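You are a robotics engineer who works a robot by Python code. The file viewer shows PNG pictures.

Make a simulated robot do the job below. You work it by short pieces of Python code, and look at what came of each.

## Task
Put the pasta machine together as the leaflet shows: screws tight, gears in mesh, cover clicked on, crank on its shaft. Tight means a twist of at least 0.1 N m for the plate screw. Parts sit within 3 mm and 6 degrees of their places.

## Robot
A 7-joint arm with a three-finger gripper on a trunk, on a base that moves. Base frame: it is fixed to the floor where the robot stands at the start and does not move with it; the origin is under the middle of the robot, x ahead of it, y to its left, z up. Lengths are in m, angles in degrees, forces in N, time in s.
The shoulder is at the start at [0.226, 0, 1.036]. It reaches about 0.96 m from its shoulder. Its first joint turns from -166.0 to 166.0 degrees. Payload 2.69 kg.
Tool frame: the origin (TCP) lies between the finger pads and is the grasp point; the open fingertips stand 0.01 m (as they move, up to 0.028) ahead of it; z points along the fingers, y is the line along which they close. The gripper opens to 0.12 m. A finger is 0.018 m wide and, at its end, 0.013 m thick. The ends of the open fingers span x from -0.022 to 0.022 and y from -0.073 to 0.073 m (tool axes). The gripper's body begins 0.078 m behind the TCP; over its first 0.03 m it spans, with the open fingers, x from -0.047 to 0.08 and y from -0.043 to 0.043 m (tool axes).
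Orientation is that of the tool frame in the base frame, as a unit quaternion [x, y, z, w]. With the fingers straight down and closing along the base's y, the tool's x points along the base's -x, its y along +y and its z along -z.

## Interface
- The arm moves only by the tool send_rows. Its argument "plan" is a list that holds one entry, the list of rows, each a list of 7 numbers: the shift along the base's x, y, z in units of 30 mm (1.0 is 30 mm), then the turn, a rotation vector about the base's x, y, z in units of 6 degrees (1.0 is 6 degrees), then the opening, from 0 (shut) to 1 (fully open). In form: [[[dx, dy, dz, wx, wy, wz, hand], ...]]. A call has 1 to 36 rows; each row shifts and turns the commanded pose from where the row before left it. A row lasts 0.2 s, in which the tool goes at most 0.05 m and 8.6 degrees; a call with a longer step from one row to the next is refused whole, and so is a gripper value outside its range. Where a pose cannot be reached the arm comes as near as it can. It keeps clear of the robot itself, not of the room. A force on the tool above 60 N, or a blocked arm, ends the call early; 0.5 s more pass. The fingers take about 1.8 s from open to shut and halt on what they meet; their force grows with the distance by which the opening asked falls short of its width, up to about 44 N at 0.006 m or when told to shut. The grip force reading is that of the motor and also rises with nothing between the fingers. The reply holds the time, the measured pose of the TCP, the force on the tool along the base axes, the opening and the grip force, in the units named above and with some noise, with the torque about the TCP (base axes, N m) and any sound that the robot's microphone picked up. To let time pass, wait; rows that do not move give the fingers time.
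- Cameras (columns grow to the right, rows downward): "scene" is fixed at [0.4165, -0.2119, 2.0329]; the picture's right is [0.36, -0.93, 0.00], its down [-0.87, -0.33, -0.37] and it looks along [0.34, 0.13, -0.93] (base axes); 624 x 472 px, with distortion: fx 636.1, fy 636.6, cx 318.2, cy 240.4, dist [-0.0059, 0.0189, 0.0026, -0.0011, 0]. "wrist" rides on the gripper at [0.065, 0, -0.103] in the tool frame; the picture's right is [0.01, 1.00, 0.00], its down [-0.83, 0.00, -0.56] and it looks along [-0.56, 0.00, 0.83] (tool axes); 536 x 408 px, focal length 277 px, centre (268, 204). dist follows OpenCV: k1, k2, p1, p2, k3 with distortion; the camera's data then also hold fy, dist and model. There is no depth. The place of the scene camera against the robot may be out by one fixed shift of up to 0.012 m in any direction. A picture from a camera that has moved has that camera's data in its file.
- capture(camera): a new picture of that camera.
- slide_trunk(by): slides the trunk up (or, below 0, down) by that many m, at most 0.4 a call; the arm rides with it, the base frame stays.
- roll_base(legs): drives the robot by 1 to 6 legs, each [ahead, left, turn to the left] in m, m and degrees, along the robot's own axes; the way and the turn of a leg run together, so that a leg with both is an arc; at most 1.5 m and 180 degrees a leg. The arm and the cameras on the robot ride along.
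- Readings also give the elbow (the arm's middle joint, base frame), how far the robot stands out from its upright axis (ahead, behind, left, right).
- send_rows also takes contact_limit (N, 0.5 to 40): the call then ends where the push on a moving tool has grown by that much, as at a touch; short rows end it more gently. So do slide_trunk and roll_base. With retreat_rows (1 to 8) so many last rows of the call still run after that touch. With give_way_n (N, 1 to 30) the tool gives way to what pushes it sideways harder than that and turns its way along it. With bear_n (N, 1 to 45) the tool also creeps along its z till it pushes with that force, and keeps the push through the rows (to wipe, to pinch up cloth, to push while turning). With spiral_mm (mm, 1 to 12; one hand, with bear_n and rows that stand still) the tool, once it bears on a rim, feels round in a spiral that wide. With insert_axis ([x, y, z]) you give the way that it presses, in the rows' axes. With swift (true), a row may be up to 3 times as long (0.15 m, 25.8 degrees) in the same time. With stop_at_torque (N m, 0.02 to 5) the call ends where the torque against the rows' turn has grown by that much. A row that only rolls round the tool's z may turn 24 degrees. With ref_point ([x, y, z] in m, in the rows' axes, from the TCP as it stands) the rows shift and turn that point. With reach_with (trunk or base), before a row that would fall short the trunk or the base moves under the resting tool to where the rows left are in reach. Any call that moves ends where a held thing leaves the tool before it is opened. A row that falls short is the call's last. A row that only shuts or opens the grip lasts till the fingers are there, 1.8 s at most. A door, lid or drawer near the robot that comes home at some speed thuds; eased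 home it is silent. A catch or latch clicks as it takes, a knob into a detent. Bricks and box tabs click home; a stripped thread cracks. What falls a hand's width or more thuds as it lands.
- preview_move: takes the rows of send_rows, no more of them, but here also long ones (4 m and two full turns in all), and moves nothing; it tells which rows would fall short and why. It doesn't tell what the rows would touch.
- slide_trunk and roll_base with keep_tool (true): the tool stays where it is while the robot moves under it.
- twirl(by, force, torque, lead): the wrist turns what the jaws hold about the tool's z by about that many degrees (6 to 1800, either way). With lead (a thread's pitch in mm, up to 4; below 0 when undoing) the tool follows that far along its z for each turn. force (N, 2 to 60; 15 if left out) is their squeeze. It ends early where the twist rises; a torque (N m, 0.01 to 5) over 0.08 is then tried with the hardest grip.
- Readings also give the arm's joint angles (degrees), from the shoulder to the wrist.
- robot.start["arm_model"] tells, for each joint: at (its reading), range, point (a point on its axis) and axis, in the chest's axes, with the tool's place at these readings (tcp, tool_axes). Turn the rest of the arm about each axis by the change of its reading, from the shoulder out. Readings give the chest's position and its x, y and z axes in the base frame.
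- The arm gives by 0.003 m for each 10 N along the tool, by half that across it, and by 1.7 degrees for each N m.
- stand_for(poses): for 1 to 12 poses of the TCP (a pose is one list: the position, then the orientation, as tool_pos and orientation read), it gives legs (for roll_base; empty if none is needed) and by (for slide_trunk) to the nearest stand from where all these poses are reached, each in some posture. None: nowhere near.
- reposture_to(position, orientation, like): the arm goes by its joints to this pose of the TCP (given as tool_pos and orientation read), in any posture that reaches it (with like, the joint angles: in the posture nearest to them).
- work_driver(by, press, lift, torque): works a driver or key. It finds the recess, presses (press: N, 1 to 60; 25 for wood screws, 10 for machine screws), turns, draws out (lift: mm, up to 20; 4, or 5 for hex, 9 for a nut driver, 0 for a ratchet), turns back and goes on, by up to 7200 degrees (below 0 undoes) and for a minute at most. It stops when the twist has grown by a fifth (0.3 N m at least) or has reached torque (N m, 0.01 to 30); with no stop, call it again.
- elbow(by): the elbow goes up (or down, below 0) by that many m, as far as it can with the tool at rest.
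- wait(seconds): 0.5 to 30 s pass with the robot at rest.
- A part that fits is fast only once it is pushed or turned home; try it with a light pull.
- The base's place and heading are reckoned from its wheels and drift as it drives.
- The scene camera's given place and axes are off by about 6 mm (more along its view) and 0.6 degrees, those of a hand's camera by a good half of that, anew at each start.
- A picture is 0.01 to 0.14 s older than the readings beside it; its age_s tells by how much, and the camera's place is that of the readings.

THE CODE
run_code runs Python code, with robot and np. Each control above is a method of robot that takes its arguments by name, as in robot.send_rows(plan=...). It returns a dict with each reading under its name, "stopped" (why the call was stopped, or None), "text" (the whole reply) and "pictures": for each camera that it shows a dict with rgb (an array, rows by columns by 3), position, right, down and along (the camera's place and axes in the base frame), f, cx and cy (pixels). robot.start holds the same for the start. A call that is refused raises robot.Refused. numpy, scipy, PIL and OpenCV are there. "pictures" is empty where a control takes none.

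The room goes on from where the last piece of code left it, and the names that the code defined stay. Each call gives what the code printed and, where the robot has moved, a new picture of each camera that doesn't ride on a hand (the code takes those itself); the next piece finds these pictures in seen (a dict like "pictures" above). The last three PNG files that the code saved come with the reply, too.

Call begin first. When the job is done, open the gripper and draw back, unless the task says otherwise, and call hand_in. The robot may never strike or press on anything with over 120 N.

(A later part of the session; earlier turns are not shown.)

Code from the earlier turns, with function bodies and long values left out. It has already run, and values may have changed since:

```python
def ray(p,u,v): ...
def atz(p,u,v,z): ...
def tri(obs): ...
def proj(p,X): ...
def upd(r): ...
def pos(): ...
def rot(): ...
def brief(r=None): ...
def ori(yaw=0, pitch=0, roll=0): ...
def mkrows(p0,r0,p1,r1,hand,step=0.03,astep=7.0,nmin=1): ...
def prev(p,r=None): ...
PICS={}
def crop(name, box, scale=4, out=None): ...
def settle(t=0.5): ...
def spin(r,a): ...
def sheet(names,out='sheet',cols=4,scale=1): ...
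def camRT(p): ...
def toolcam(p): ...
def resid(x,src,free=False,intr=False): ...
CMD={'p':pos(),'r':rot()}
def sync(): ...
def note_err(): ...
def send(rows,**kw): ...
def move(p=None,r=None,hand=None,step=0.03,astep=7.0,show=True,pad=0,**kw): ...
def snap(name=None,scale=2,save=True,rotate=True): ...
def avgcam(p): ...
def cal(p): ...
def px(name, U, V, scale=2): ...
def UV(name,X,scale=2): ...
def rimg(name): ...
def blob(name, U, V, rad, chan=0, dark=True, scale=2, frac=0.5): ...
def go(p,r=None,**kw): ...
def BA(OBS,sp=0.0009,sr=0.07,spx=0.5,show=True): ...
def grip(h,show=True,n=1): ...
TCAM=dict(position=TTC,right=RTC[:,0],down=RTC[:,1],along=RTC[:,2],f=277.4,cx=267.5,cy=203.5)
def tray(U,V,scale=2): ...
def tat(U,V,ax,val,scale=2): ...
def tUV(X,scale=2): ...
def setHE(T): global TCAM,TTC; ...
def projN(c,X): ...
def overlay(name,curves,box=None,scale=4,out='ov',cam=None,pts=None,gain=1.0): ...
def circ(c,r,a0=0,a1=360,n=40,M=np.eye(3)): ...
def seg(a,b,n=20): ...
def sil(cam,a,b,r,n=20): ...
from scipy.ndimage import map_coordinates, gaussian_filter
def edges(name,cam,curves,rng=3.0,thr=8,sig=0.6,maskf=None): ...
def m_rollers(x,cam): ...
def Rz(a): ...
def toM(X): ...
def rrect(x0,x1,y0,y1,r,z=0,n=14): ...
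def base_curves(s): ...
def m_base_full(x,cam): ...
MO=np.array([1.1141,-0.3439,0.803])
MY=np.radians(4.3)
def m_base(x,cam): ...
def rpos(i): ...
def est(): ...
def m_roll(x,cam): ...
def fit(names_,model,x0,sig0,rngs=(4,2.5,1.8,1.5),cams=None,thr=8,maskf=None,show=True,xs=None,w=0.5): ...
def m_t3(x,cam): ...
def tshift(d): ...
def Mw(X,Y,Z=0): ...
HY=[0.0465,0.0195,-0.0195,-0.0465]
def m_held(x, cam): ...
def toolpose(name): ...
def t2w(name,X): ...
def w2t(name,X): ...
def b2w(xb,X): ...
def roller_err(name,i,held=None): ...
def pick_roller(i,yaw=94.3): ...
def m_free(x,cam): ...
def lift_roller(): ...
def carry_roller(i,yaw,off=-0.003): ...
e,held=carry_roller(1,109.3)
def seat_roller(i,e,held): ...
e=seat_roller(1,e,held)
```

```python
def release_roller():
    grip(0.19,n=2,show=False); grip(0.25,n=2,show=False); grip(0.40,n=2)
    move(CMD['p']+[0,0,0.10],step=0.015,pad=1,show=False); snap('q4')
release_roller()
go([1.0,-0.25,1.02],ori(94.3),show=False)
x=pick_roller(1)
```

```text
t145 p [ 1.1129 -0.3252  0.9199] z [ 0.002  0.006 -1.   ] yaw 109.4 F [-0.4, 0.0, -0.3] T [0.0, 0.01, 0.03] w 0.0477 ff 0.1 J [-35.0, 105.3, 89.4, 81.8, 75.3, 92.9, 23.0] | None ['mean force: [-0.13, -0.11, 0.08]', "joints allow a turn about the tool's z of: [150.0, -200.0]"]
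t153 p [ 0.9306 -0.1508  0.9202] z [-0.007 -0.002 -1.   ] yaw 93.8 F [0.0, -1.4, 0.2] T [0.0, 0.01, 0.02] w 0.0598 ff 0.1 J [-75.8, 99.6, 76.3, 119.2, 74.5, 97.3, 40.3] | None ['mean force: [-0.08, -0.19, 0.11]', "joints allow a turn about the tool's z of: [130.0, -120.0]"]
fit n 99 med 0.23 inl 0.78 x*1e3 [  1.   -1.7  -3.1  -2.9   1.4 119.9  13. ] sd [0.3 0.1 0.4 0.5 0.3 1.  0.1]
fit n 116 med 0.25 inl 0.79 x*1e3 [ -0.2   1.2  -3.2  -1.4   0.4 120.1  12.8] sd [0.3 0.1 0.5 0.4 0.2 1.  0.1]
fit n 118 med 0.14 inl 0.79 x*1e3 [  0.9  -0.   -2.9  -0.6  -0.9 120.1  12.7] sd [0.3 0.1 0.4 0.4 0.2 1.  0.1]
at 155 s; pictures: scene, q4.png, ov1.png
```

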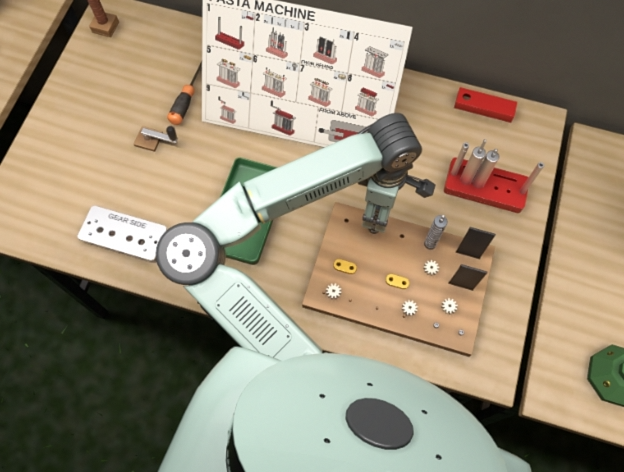

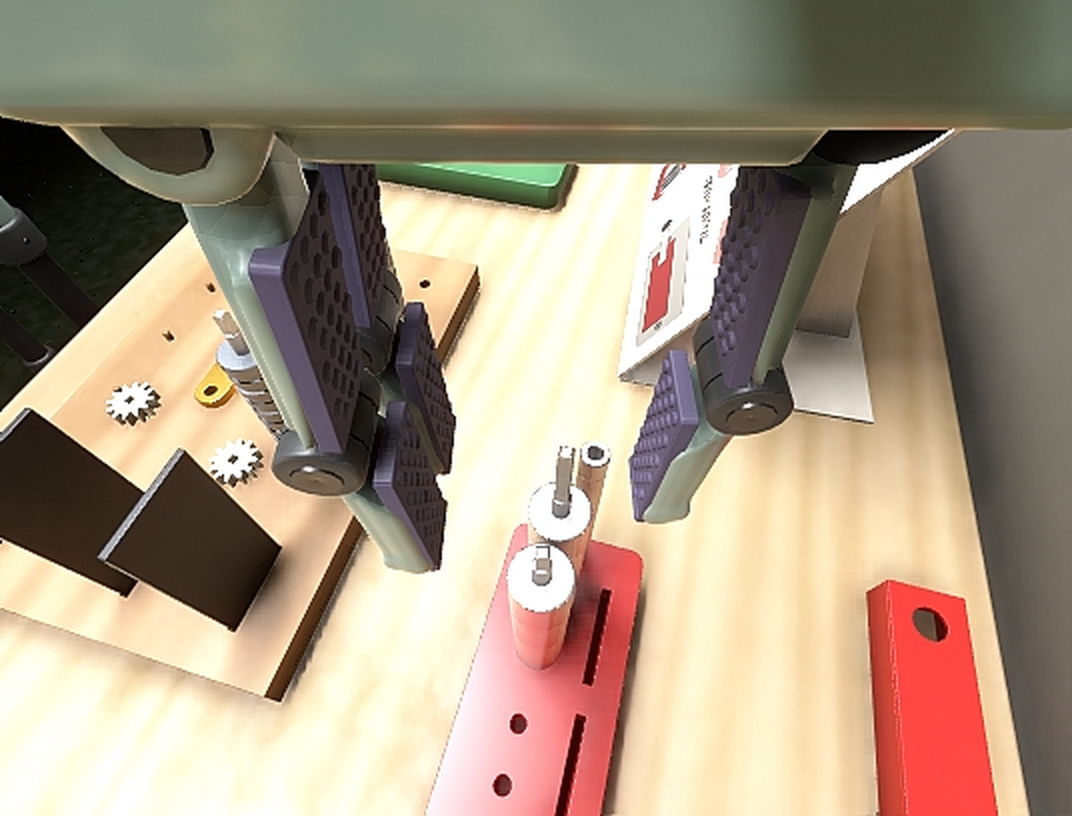

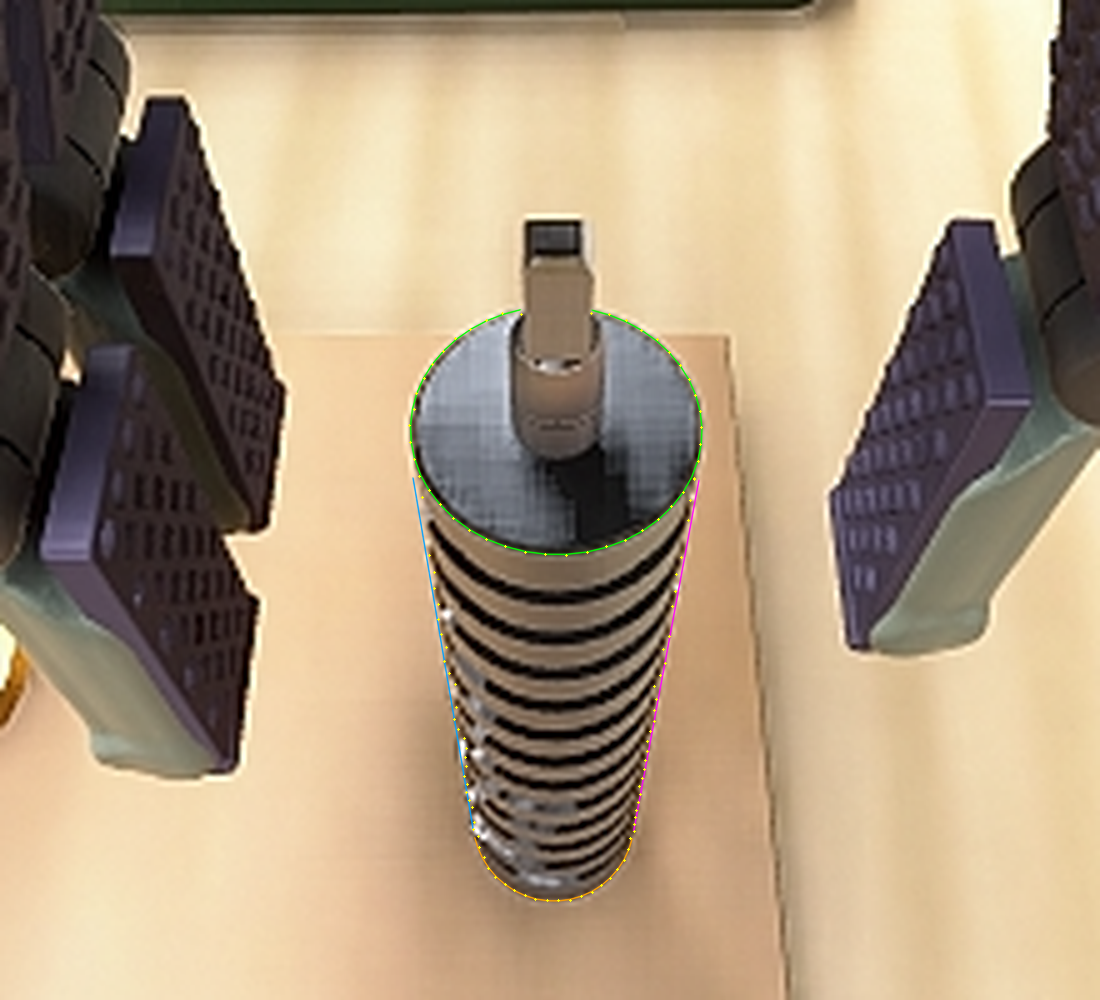

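```python
lift_roller()
e,held=carry_roller(2,94.3,off=-0.001)
e=seat_roller(2,e,held)
```

```text
t158 p [ 0.9321 -0.1521  0.9196] z [-0.007 -0.002 -1.   ] yaw 93.8 F [-0.4, 0.9, -0.6] T [0.0, 0.02, 0.0] w 0.0253 ff 40.7 J [-75.4, 99.6, 76.5, 118.9, 74.6, 97.2, 40.3] | None ['mean force: [0.26, 0.14, 0.14]', "joints allow a turn about the tool's z of: [130.0, -130.0]"]
t160 p [ 0.9334 -0.153   0.9902] z [-0.007 -0.002 -1.   ] yaw 93.8 F [-0.9, 0.1, -2.6] T [-0.02, -0.02, 0.02] w 0.0253 ff 40.5 J [-74.4, 104.6, 69.4, 113.8, 67.5, 102.4, 41.3] | None ['mean force: [-0.24, -0.44, -1.14]', "joints allow a turn about the tool's z of: [130.0, -70.0]"]
t167 p [ 1.1157 -0.3625  0.942 ] z [-0.007 -0.002 -1.   ] yaw 93.8 F [0.3, -0.1, -1.7] T [0.0, -0.01, 0.0] w 0.0253 ff 40.6 J [-29.4, 104.8, 86.4, 77.1, 75.9, 96.9, 36.9] | None ['mean force: [0.07, -0.07, -2.11]', "joints allow a turn about the tool's z of: [130.0, -210.0]"]
fit n 92 med 0.25 inl 0.75 x*1e3 [ -1.2   0.8  -3.1  -3.9  -0.4 119.7  13. ] sd [0.3 0.2 0.5 0.5 0.2 1.  0.1]
fit n 176 med 0.40 inl 0.69 x*1e3 [1112.8 -343.4  802.7   79.2   -1.6    0.5] sd [0.1 0.2 0.4 2.5 1.6 1.6]
hole-bottom mm [ -0.1  -4.2 -23.3] top-bottom [ -0.2  -2.7 119.7]
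fit n 181 med 0.35 inl 0.64 x*1e3 [1112.6 -343.8  802.6   76.1   -0.2    1. ] sd [0.1 0.2 0.4 1.9 1.6 1.4]
hole-bottom mm [  0.7  -0.3 -16.8] top-bottom [ -0.2  -3.2 119.7]
fit n 177 med 0.45 inl 0.67 x*1e3 [1112.3 -344.4  802.8   76.4   -1.4    0.8] sd [0.1 0.2 0.4 2.3 1.6 1.6]
hole-bottom mm [  0.6   0.6 -17.5] top-bottom [ -0.1  -3.1 119.7]
fit n 175 med 0.34 inl 0.70 x*1e3 [1112.5 -344.5  802.5   74.5   -0.9    1.9] sd [0.1 0.2 0.4 2.1 1.6 1.4]
hole-bottom mm [ -0.7   0.5 -17.8] top-bottom [  0.2  -2.2 119.7]
fit n 179 med 0.31 inl 0.70 x*1e3 [1112.1 -343.2  803.2   76.5   -0.9    1.3] sd [0.1 0.2 0.3 2.  1.4 1.4]
hole-bottom mm [ -0.6  -0.5 -16.5] top-bottom [ -0.1  -2.1 119.7]
t172 p [ 1.1142 -0.3684  0.9276] z [ 0.    -0.003 -1.   ] yaw 94.4 F [1.8, 0.2, -1.4] T [0.04, -0.19, -0.03] w 0.0253 ff 40.5 J [-29.7, 103.7, 87.2, 78.8, 76.9, 95.1, 35.3] | None ["joints allow a turn about the tool's z of: [130.0, -210.0]"]
fit n 166 med 0.39 inl 0.66 x*1e3 [1112.8 -344.7  803.4   77.    -1.2    0.8] sd [0.1 0.2 0.3 2.  1.5 1.4]
hole-bottom mm [ 0.5  0.3 -6.8] top-bottom [ -1.   -2.4 119.7]
t173 p [ 1.114  -0.3668  0.9229] z [-0.001 -0.007 -1.   ] yaw 94.3 F [1.4, 0.5, 1.1] T [0.01, -0.03, -0.03] w 0.0253 ff 40.5 J [-30.0, 103.2, 87.4, 79.1, 77.1, 94.6, 35.4] | stopped in row 5: the force on the tool changed by as much as was asked; the commanded pose now lies on the row's line, as far along as the tool got ["joints allow a turn about the tool's z of: [130.0, -210.0]", "stopped in row 5: the force on the tool changed by as much as was asked; the commanded pose now lies on the row's line, as far along as the tool got"]
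fit n 178 med 0.49 inl 0.57 x*1e3 [1113.1 -344.5  802.8   76.2    0.5    0.2] sd [0.1 0.2 0.3 2.1 1.6 1.4]
hole-bottom mm [ 0.6  0.  -2.6] top-bottom [ -1.   -1.9 119.7]
at 173 s; pictures: scene, q1.png, q3.png
```

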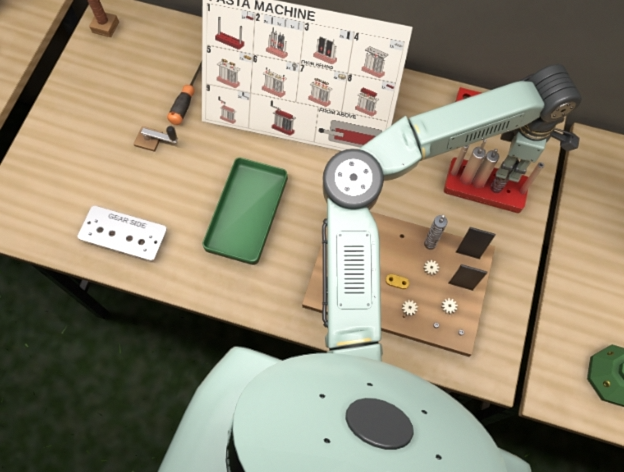

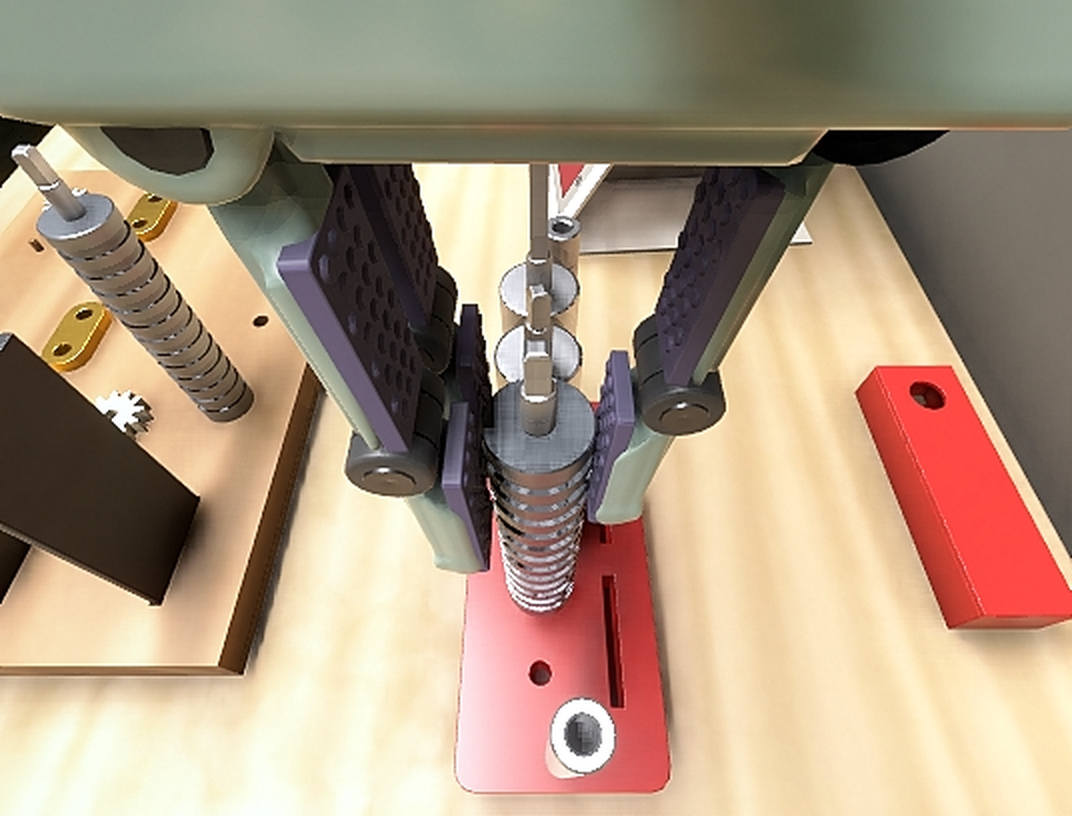

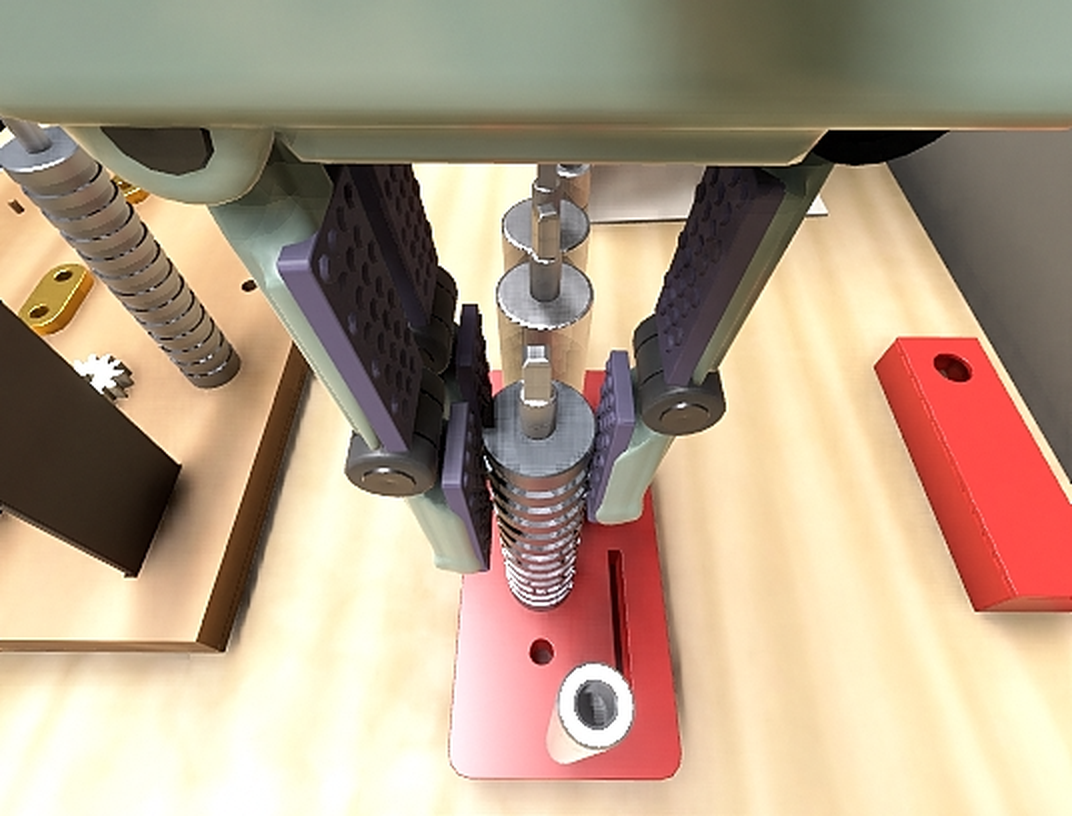

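```python
move(CMD['p']+[0.001,0.0015,0],pad=2)
move(CMD['p']+[0,0,-0.004],step=0.001,contact_limit=5,pad=2)
snap('q3',save=False); e,_=roller_err('q3',2)
release_roller()
def m_set(x,cam):
    return [circ(x[3*k:3*k+3],0.0124,n=36) for k in range(len(x)//3)]
xb,_=fit('q4',m_base,np.r_[MO,MY,0,0],[.002,.002,.002,.01,.003,.003])
x0=np.concatenate([b2w(xb,[0,HY[k],0.12]) for k in range(3)])
x,pts=fit('q4',m_set,x0,[.001,.001,.0005]*3); print((x-x0).reshape(-1,3)*1000)
overlay('q4',m_set(x0,None),(200,180,340,408),5,'ov2',pts=pts[0])
```

```text
t174 p [ 1.1147 -0.3654  0.9227] z [-0.007 -0.013 -1.   ] yaw 94.1 F [-1.0, -0.9, -0.1] T [-0.07, 0.12, 0.0] w 0.0253 ff 40.6 J [-29.9, 103.1, 87.4, 78.5, 76.9, 94.8, 35.9] | None ['mean force: [-0.89, -1.01, -0.21]', "joints allow a turn about the tool's z of: [130.0, -210.0]"]
t175 p [ 1.1147 -0.3651  0.9227] z [-0.007 -0.01  -1.   ] yaw 94.3 F [-0.1, -0.1, 0.6] T [0.04, 0.02, -0.04] w 0.0253 ff 40.2 J [-29.9, 103.1, 87.4, 78.5, 76.9, 94.8, 35.8] | stopped in row 5: the force on the tool changed by as much as was asked; the commanded pose now lies on the row's line, as far along as the tool got ["joints allow a turn about the tool's z of: [130.0, -210.0]", "stopped in row 5: the force on the tool changed by as much as was asked; the commanded pose now lies on the row's line, as far along as the tool got"]
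fit n 88 med 0.20 inl 0.77 x*1e3 [ -0.8   0.9  -2.9  -2.7  -0.4 119.9  12.8] sd [0.3 0.2 0.4 0.4 0.2 1.  0.2]
fit n 167 med 0.54 inl 0.57 x*1e3 [1112.6 -343.9  802.6   73.1   -0.7    1.6] sd [0.1 0.2 0.3 2.1 1.6 1.4]
hole-bottom mm [-0.1 -0.1 -2.2] top-bottom [ -0.4  -0.8 119.9]
t178 p [ 1.1161 -0.3648  0.9211] z [-0.004 -0.01  -1.   ] yaw 94.5 F [-0.2, -0.1, -0.4] T [0.03, 0.01, -0.01] w 0.0475 ff 0.1 J [-30.0, 103.1, 87.5, 78.9, 77.1, 94.6, 35.7] | None ['mean force: [0.15, 0.02, 0.37]', "joints allow a turn about the tool's z of: [130.0, -210.0]"]
fit n 201 med 0.25 inl 0.76 x*1e3 [1112.5 -343.9  802.6   75.6   -0.6    1.9] sd [0.1 0.2 0.6 2.4 1.8 1.8]
fit n 105 med 0.22 inl 0.83 x*1e3 [1108.8 -297.5  922.6 1110.7 -324.8  922.5 1114.6 -362.9  922.6] sd [0.3 0.4 0.5 0.3 0.3 0.5 0.2 0.2 0.5]
[[-0.4254 -0.045  -0.0279]
 [-0.5592 -0.4075 -0.0865]
 [ 0.368   0.2962 -0.0268]]
at 180 s; pictures: scene, q4.png, ov2.png
```

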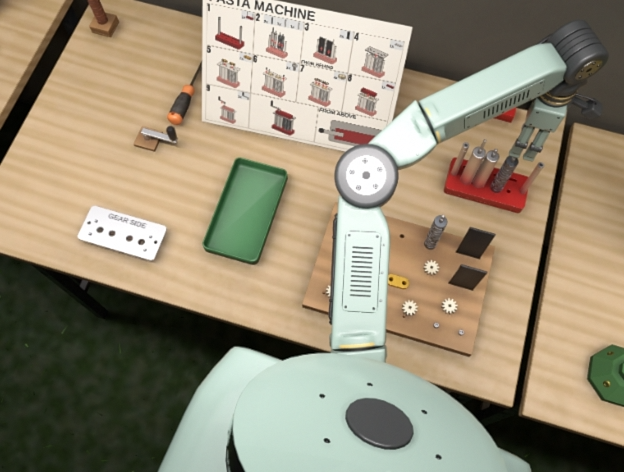

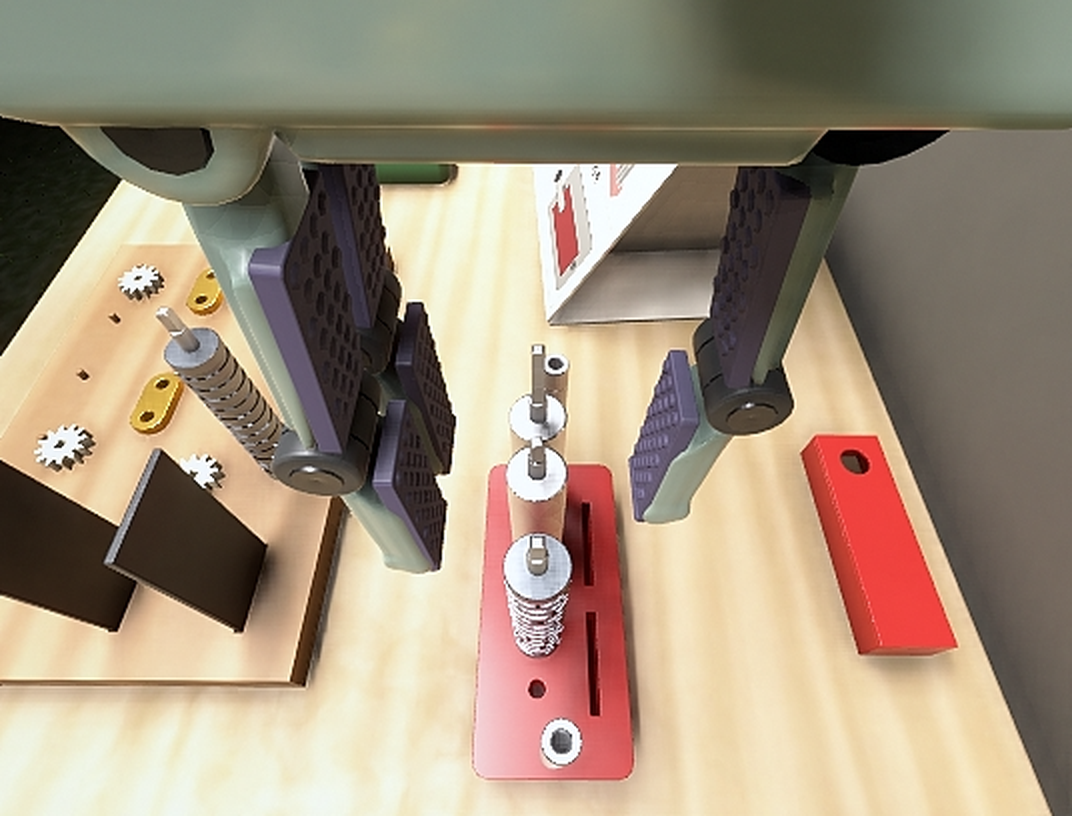

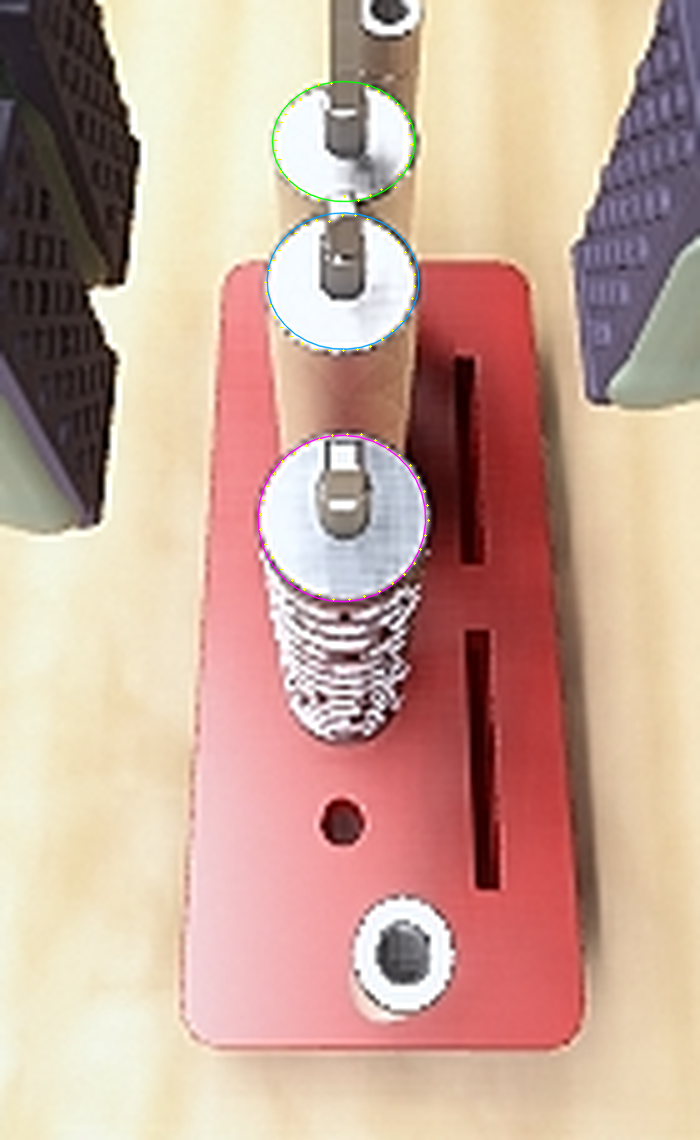

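```python
MO=np.array([1.1128,-0.3439,0.8027]); MY=0.076
go([1.02,-0.3,1.02],ori(94.3),show=False)
x=pick_roller(3)
```

```text
t184 p [ 0.9442 -0.2701  0.9173] z [ 0.006 -0.003 -1.   ] yaw 94.3 F [-0.1, -0.6, -0.4] T [0.01, 0.01, 0.05] w 0.0598 ff 0.0 J [-59.9, 103.1, 78.7, 119.7, 73.1, 92.9, 23.8] | None ['mean force: [0.02, -0.04, 0.08]', "joints allow a turn about the tool's z of: [150.0, -200.0]"]
fit n 81 med 0.40 inl 0.58 x*1e3 [  0.3   0.1  -3.   -1.7   3.  120.   12.9] sd [0.4 0.2 0.5 0.4 0.2 1.  0.1]
at 184 s; pictures: scene, ov1.png
```

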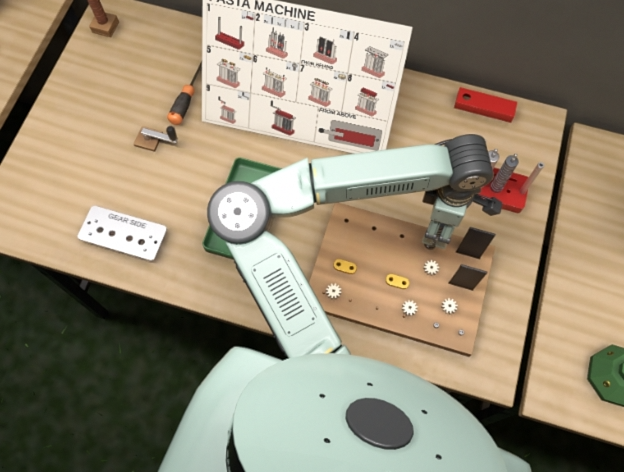

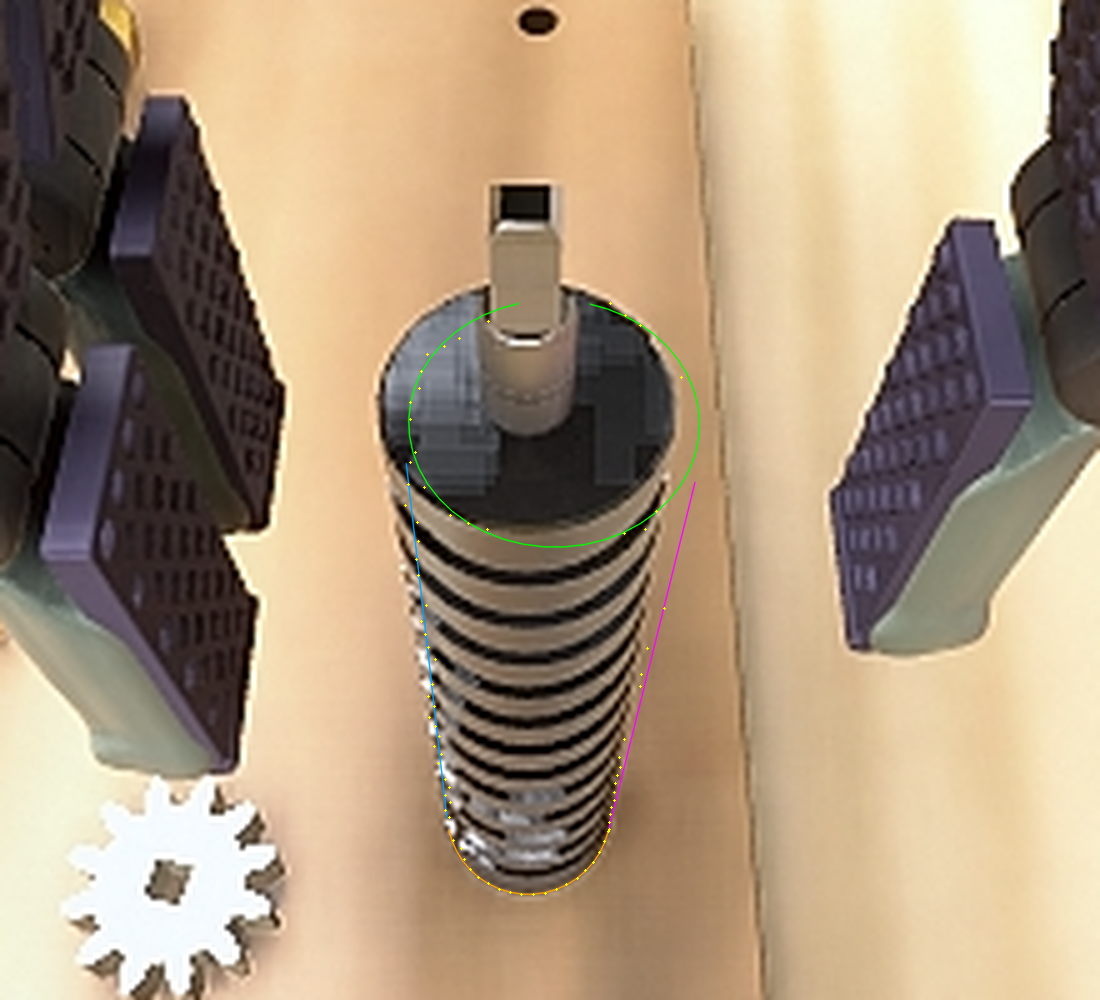

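```python
def score(name,cam,curves,cache={}):
    key=id(PICS[name]['rgb'])
    if key not in cache:
        cache.clear(); im=rimg(name); im=np.stack([gaussian_filter(im[...,k],0.9) for k in range(3)],-1)
        cache[key]=(np.gradient(im,axis=1),np.gradient(im,axis=0),PICS[name]['rgb'])
    gx,gy,_=cache[key]; s=0
    for cv_ in curves:
        q=projN(cam,cv_); t=np.gradient(q,axis=0); t/=np.linalg.norm(t,axis=1)[:,None]+1e-12
        i=np.clip(q[:,1].astype(int),0,407); j=np.clip(q[:,0].astype(int),0,535)
        s+=np.minimum(np.linalg.norm(gx[i,j]*t[:,1:2]-gy[i,j]*t[:,0:1],axis=1),35).sum()
    return s
def coarse(name,cam,model,x0,dirs,ranges):
    import itertools
    best=None
    for c in itertools.product(*ranges):
        x=np.array(x0,float)+np.array(c)@np.array(dirs,float); s=score(name,cam,model(x,cam))
        if best is None or s>best[0]: best=(s,x)
    return best[1]
def fit_free(name):
    g=np.arange(-0.005,0.0051,0.0005)
    x0=coarse(name,TCAM,m_free,[0,0,-0.0035,0,0,0.12,0.013],[[1,0,0,1,0,0,0],[0,1,0,0,1,0,0]],[g,g])
    return fit(name,m_free,x0,[.001,.001,.0006,.001,.001,.001,.0002],cams=[TCAM],thr=5,rngs=(2,1.5))
for k in range(3):
    snap('p',save=False); x,pts=fit_free('p')
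    if np.hypot(x[0],x[1]-0.0005)<0.0006: break
    move(tshift([0.8*x[0],0.8*(x[1]-0.0005),0]),pad=2,show=False)
overlay('p',m_free(x,TCAM),(160,130,380,330),5,'ov1',cam=TCAM,pts=pts[0]);
```

```text
fit n 113 med 0.25 inl 0.65 x*1e3 [ -1.3   2.7  -3.7  -1.4   2.9 120.   12.8] sd [0.4 0.1 0.5 0.4 0.2 1.  0.1]
fit n 106 med 0.26 inl 0.73 x*1e3 [  0.2   0.4  -3.6  -0.2   0.6 120.1  12.8] sd [0.4 0.1 0.5 0.4 0.2 1.  0.1]
at 185 s; pictures: scene, ov1.png
```

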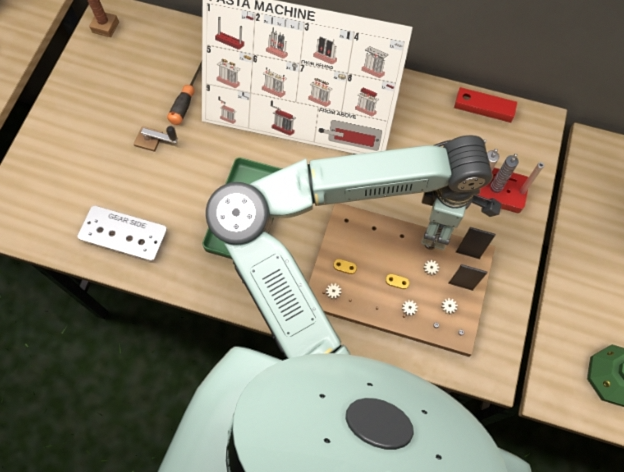

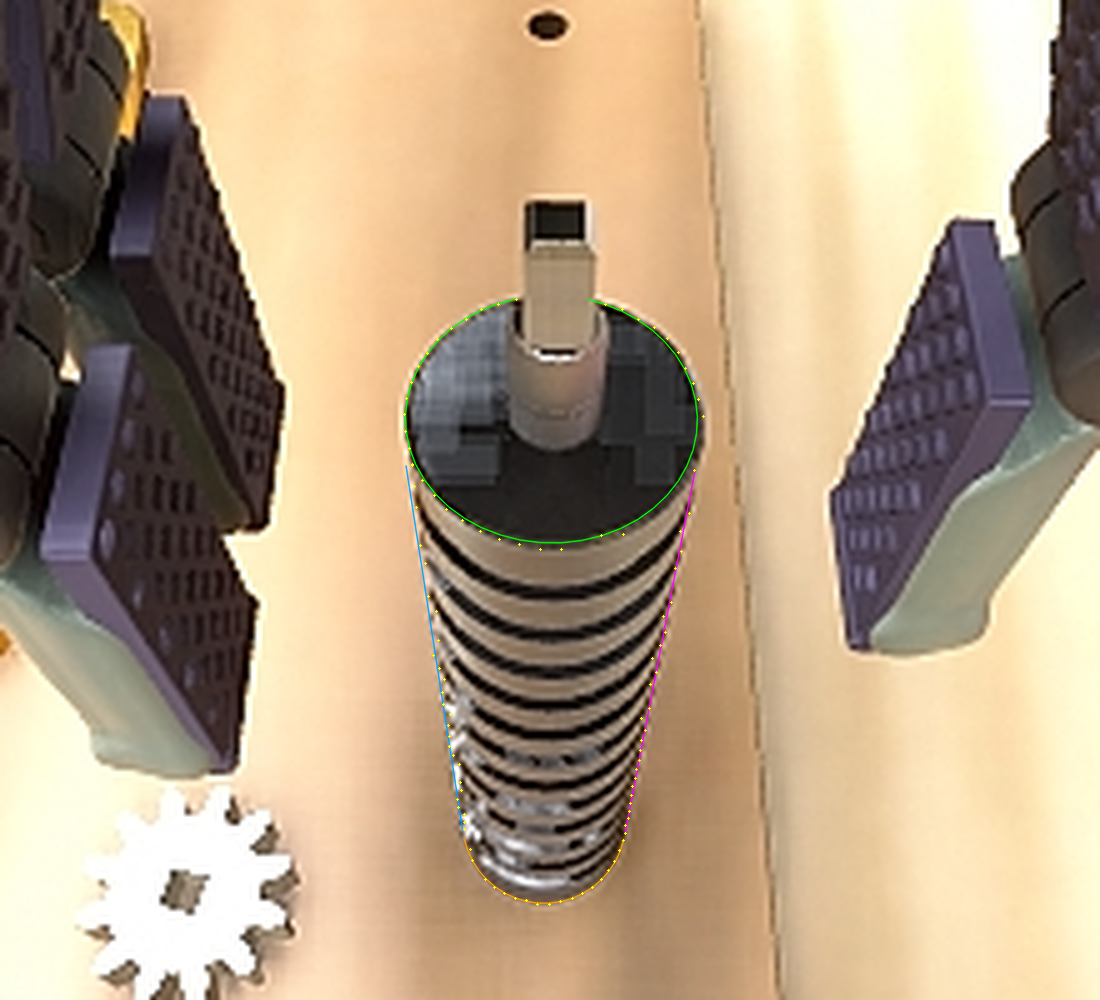

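```python
lift_roller()
e,held=carry_roller(3,109.3,off=-0.004)
xb,pts=fit('q1',m_base,np.r_[MO,MY,0,0],[.002,.002,.002,.01,.003,.003])
overlay('q1',m_base(xb,None),(150,170,380,408),4,'ov2',pts=pts[0])
overlay('q1',m_held(held,TCAM),(220,170,320,330),6,'ov1',cam=TCAM);
```

```text
t188 p [ 0.9422 -0.2699  0.9164] z [ 0.009 -0.003 -1.   ] yaw 94.3 F [0.6, 0.3, -0.9] T [0.0, 0.0, 0.0] w 0.0251 ff 40.0 J [-60.4, 103.1, 78.5, 120.2, 73.1, 92.9, 23.7] | None ['mean force: [-0.02, 0.0, 0.04]', "joints allow a turn about the tool's z of: [150.0, -200.0]"]
t191 p [ 0.9404 -0.271   0.9881] z [ 0.006 -0.003 -1.   ] yaw 94.1 F [0.0, 1.0, -1.4] T [0.0, -0.01, 0.02] w 0.0251 ff 40.3 J [-59.7, 107.9, 71.1, 115.3, 65.8, 98.3, 25.1] | None ['mean force: [0.02, 0.42, -1.85]', "joints allow a turn about the tool's z of: [150.0, -200.0]"]
t196 p [ 1.1192 -0.3935  0.9429] z [ 0.005  0.004 -1.   ] yaw 109.2 F [0.5, -0.9, -1.4] T [-0.02, 0.01, -0.02] w 0.0251 ff 40.3 J [-25.5, 106.2, 88.9, 75.0, 74.9, 95.1, 20.0] | None ['mean force: [0.13, 0.4, -2.49]', "joints allow a turn about the tool's z of: [150.0, -200.0]"]
fit n 93 med 0.25 inl 0.76 x*1e3 [ -0.1   0.5  -3.   -0.1   0.6 120.1  12.9] sd [0.3 0.1 0.4 0.5 0.2 1.  0.2]
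fit n 165 med 0.48 inl 0.56 x*1e3 [1112.6 -344.1  803.3   76.5   -1.9    0. ] sd [0.2 0.3 0.4 2.7 1.7 1.7]
hole-bottom mm [ -2.8   2.8 -22.1] top-bottom [ -0.6  -0.3 120.1]
fit n 165 med 0.48 inl 0.56 x*1e3 [1112.6 -344.1  803.3   76.5   -1.9    0. ] sd [0.2 0.3 0.4 2.7 1.7 1.7]
at 196 s; pictures: scene, q1.png, ov2.png, ov1.png
```

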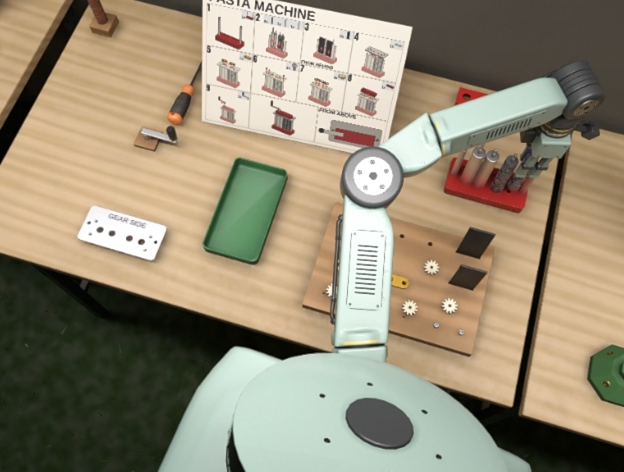

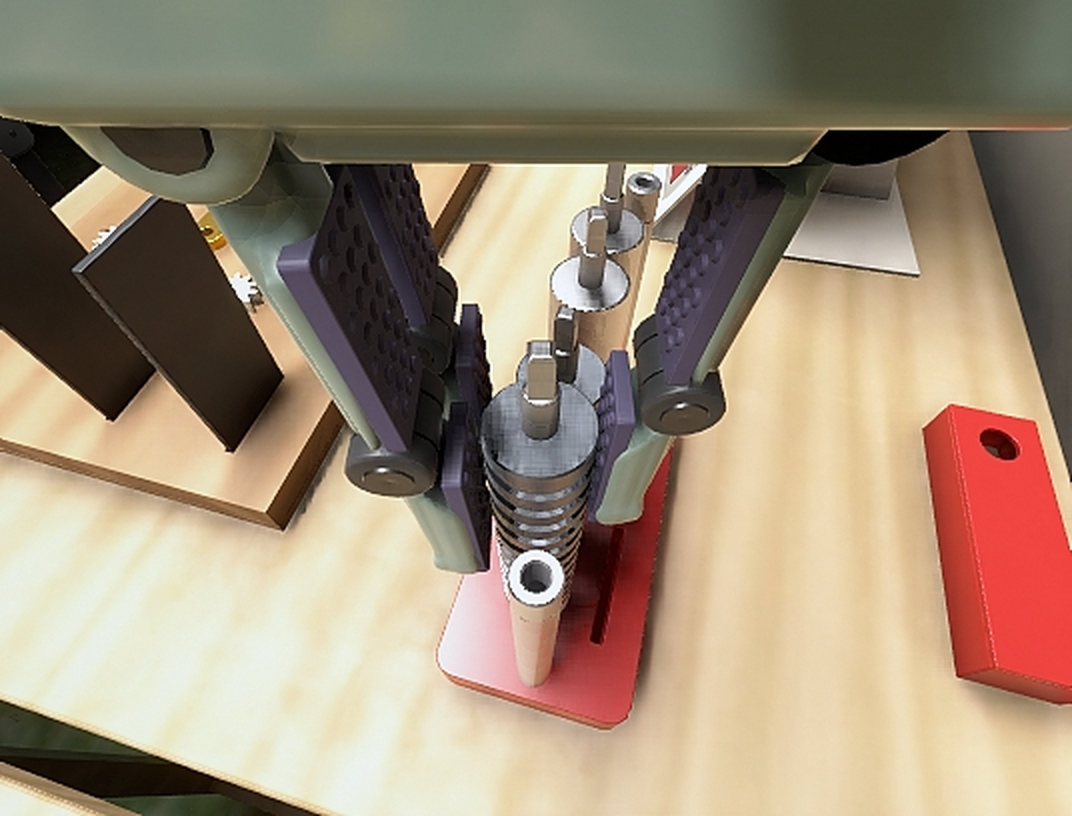

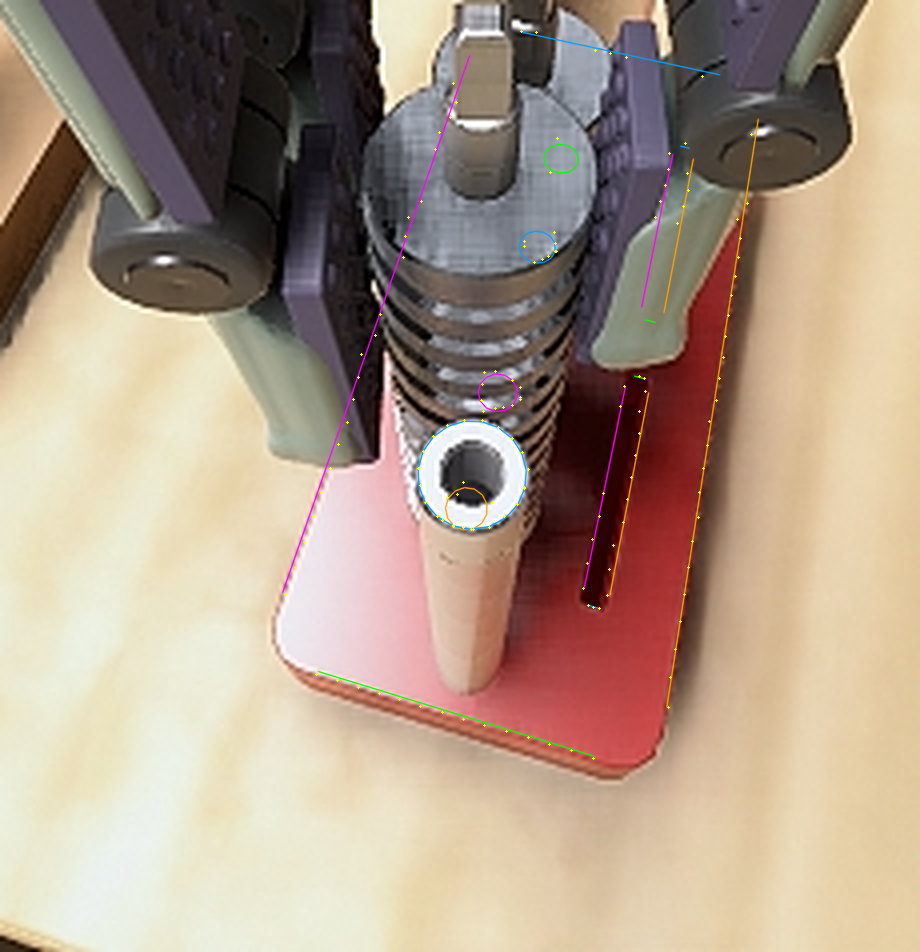

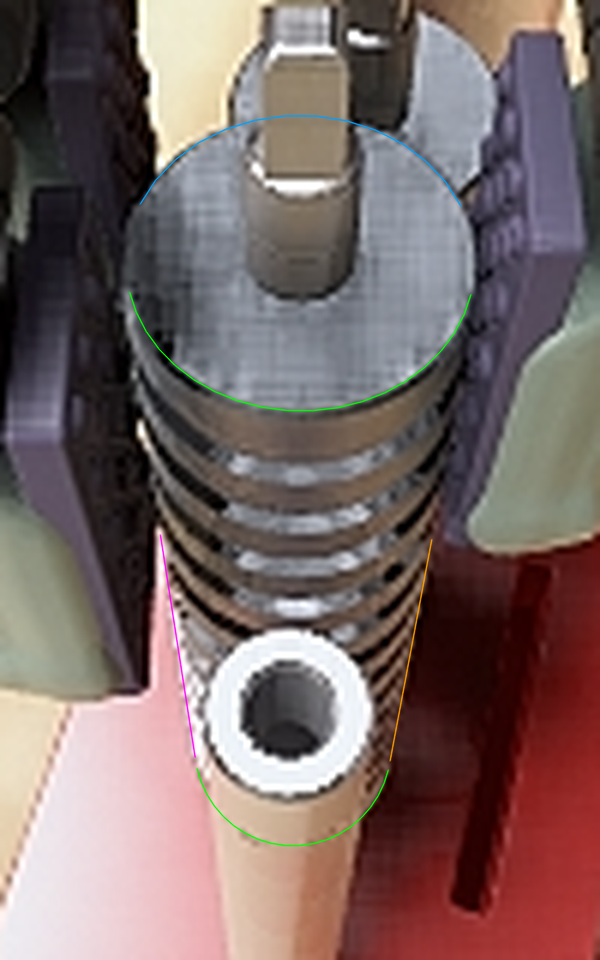

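```python
def seat_roller(i,e,held):
    for k in range(4):
        dz=min(0,e[2]+0.017)
        move(CMD['p']+[0.85*e[0],0.85*e[1],dz],pad=2,step=0.003,show=False); snap('q2',save=False)
        e,_=roller_err('q2',i,held)
        if np.hypot(e[0],e[1])<0.0007: break
    r=move(CMD['p']+[0.7*e[0],0.7*e[1],-0.009],step=0.002,contact_limit=5); 
    snap('q2',save=False); e,_=roller_err('q2',i,held)
    if r['stopped']: return e
    r=move(CMD['p']+[0,0,e[2]-0.001],step=0.002,contact_limit=5,pad=2); snap('q3'); e,_=roller_err('q3',i,held)
    return e
e=seat_roller(3,e,held)
```

```text
fit n 163 med 0.37 inl 0.67 x*1e3 [1113.2 -344.6  802.8   75.9   -2.6    1.1] sd [0.1 0.3 0.4 2.7 1.6 1.6]
hole-bottom mm [  1.6   0.6 -15.6] top-bottom [ -0.4  -0.2 120.1]
fit n 159 med 0.37 inl 0.70 x*1e3 [1111.9 -344.5  802.7   77.5   -2.2    1.1] sd [0.1 0.2 0.4 2.3 1.6 1.7]
hole-bottom mm [ -0.2  -0.4 -15.6] top-bottom [ -0.4  -0.4 120.1]
t200 p [ 1.1146 -0.3926  0.9264] z [ 0.009  0.006 -1.   ] yaw 109.4 F [1.0, 1.2, -2.1] T [0.16, -0.1, -0.02] w 0.0251 ff 40.4 J [-26.2, 105.4, 89.6, 77.0, 75.7, 93.8, 19.0] | None ["joints allow a turn about the tool's z of: [150.0, -200.0]"]
fit n 143 med 0.35 inl 0.72 x*1e3 [1111.3 -345.1  802.7   79.7   -3.4    1.2] sd [0.1 0.2 0.6 2.9 1.6 1.8]
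hole-bottom mm [-0.4  0.6 -6.7] top-bottom [ -1.   -0.8 120.1]
t201 p [ 1.1161 -0.3929  0.9209] z [ 0.004  0.002 -1.   ] yaw 109.1 F [0.9, -0.8, -2.6] T [-0.06, -0.07, -0.05] w 0.0251 ff 40.6 J [-26.5, 104.7, 89.9, 77.4, 75.9, 93.1, 19.1] | None ['mean force: [0.69, -0.34, -1.89]', "joints allow a turn about the tool's z of: [150.0, -200.0]"]
fit n 146 med 0.35 inl 0.68 x*1e3 [1111.8 -344.8  803.3   77.7   -2.7    1.3] sd [0.1 0.2 0.5 3.  1.5 1.8]
hole-bottom mm [0.  0.9 0.3] top-bottom [ -0.4  -0.2 120.1]
at 201 s; pictures: scene, q3.png
```

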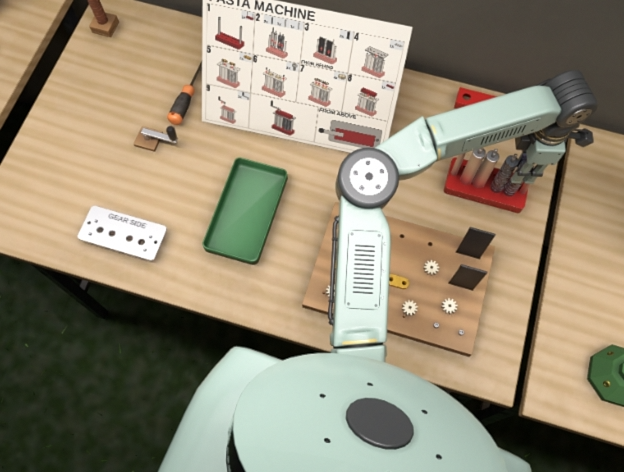

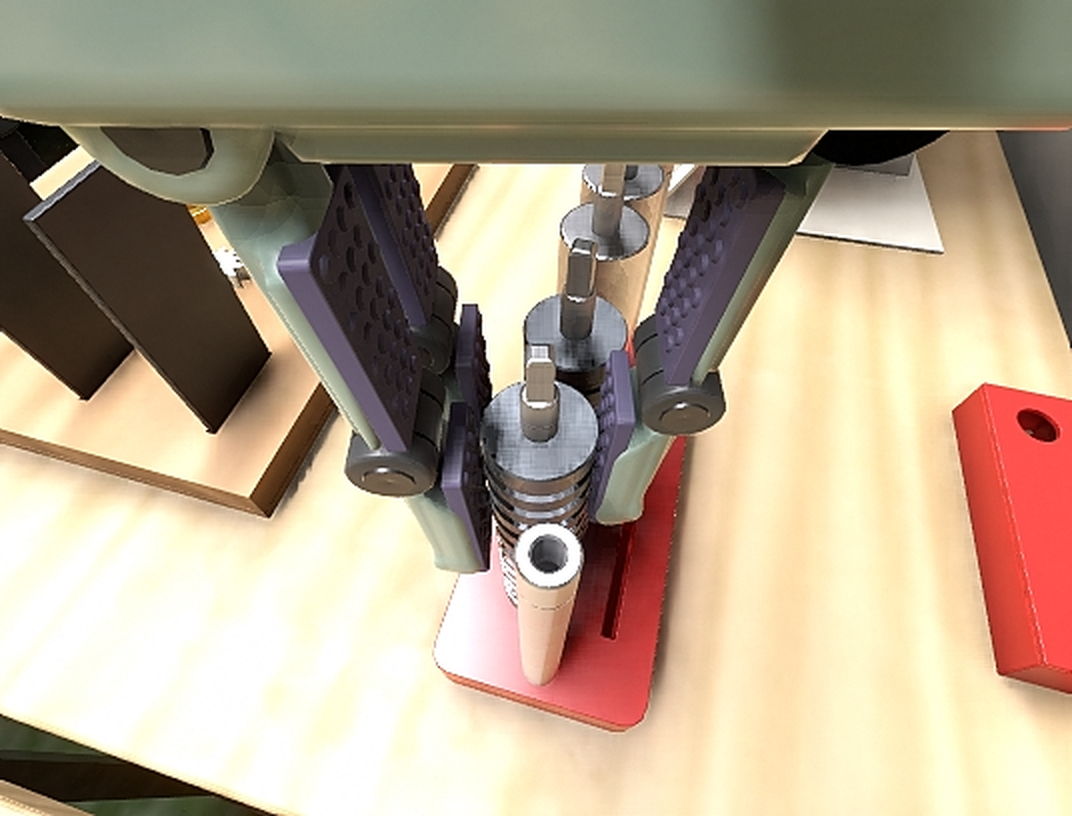

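```python
move(CMD['p']+[0,0,-0.002],step=0.001,contact_limit=4,pad=2)
release_roller()
go([1.09,-0.34,1.02],ori(4.3),hand=0.8,pad=2); snap('q5')
xb,_=fit('q5',m_base,np.r_[MO,MY,0,0],[.002,.002,.002,.01,.003,.003])
x0=np.concatenate([b2w(xb,[0,HY[k],0.12]) for k in range(4)])
x,pts=fit('q5',m_set,x0,[.001,.001,.0005]*4); print((x-x0).reshape(-1,3)*1000)
overlay('q5',m_set(x0,None)+m_base(xb,None),(150,190,390,330),6,'ov2');
```

```text
t202 p [ 1.1158 -0.3929  0.9204] z [ 0.01  0.   -1.  ] yaw 109.2 F [1.3, 0.7, 1.2] T [0.03, 0.0, -0.01] w 0.0251 ff 40.4 J [-26.6, 104.7, 89.9, 77.6, 76.1, 93.0, 19.0] | stopped in row 4: the force on the tool changed by as much as was asked; the commanded pose now lies on the row's line, as far along as the tool got ["joints allow a turn about the tool's z of: [150.0, -200.0]", "stopped in row 4: the force on the tool changed by as much as was asked; the commanded pose now lies on the row's line, as far along as the tool got"]
t205 p [ 1.1158 -0.3929  0.9204] z [ 0.01  0.   -1.  ] yaw 109.2 F [-0.8, 0.3, 0.2] T [-0.02, 0.0, 0.0] w 0.0478 ff 0.1 J [-26.6, 104.7, 89.9, 77.6, 76.1, 93.0, 18.9] | None ['mean force: [-0.05, 0.13, -0.09]', "joints allow a turn about the tool's z of: [150.0, -200.0]"]
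t210 p [ 1.0908 -0.3396  1.0191] z [ 0.004  0.002 -1.   ] yaw 4.2 F [0.3, 0.6, -0.2] T [0.03, 0.03, 0.02] w 0.0966 ff 0.0 J [-33.1, 107.0, 76.6, 78.9, 75.5, 105.8, 125.6] | None ['mean force: [0.06, -0.35, 0.19]', "joints allow a turn about the tool's z of: [40.0, -300.0]"]
fit n 136 med 0.41 inl 0.68 x*1e3 [1110.5 -345.2  804.9   75.9    0.5    0.5] sd [0.2 0.2 0.7 3.4 2.5 2.5]
fit n 91 med 0.68 inl 0.42 x*1e3 [1107.7 -298.9  925.  1110.1 -326.4  925.  1111.9 -365.2  924.9 1114.5 -391.5  924.9] sd [0.5 0.4 0.5 0.5 0.3 0.5 0.4 0.3 0.5 0.5 0.4 0.5]
[[ 0.59    0.0109  0.0634]
 [ 0.9553 -0.5734  0.089 ]
 [-0.1283 -0.4279  0.0109]
 [ 0.3379  0.1872  0.0309]]
at 210 s; pictures: scene, q4.png, q5.png, ov2.png
```

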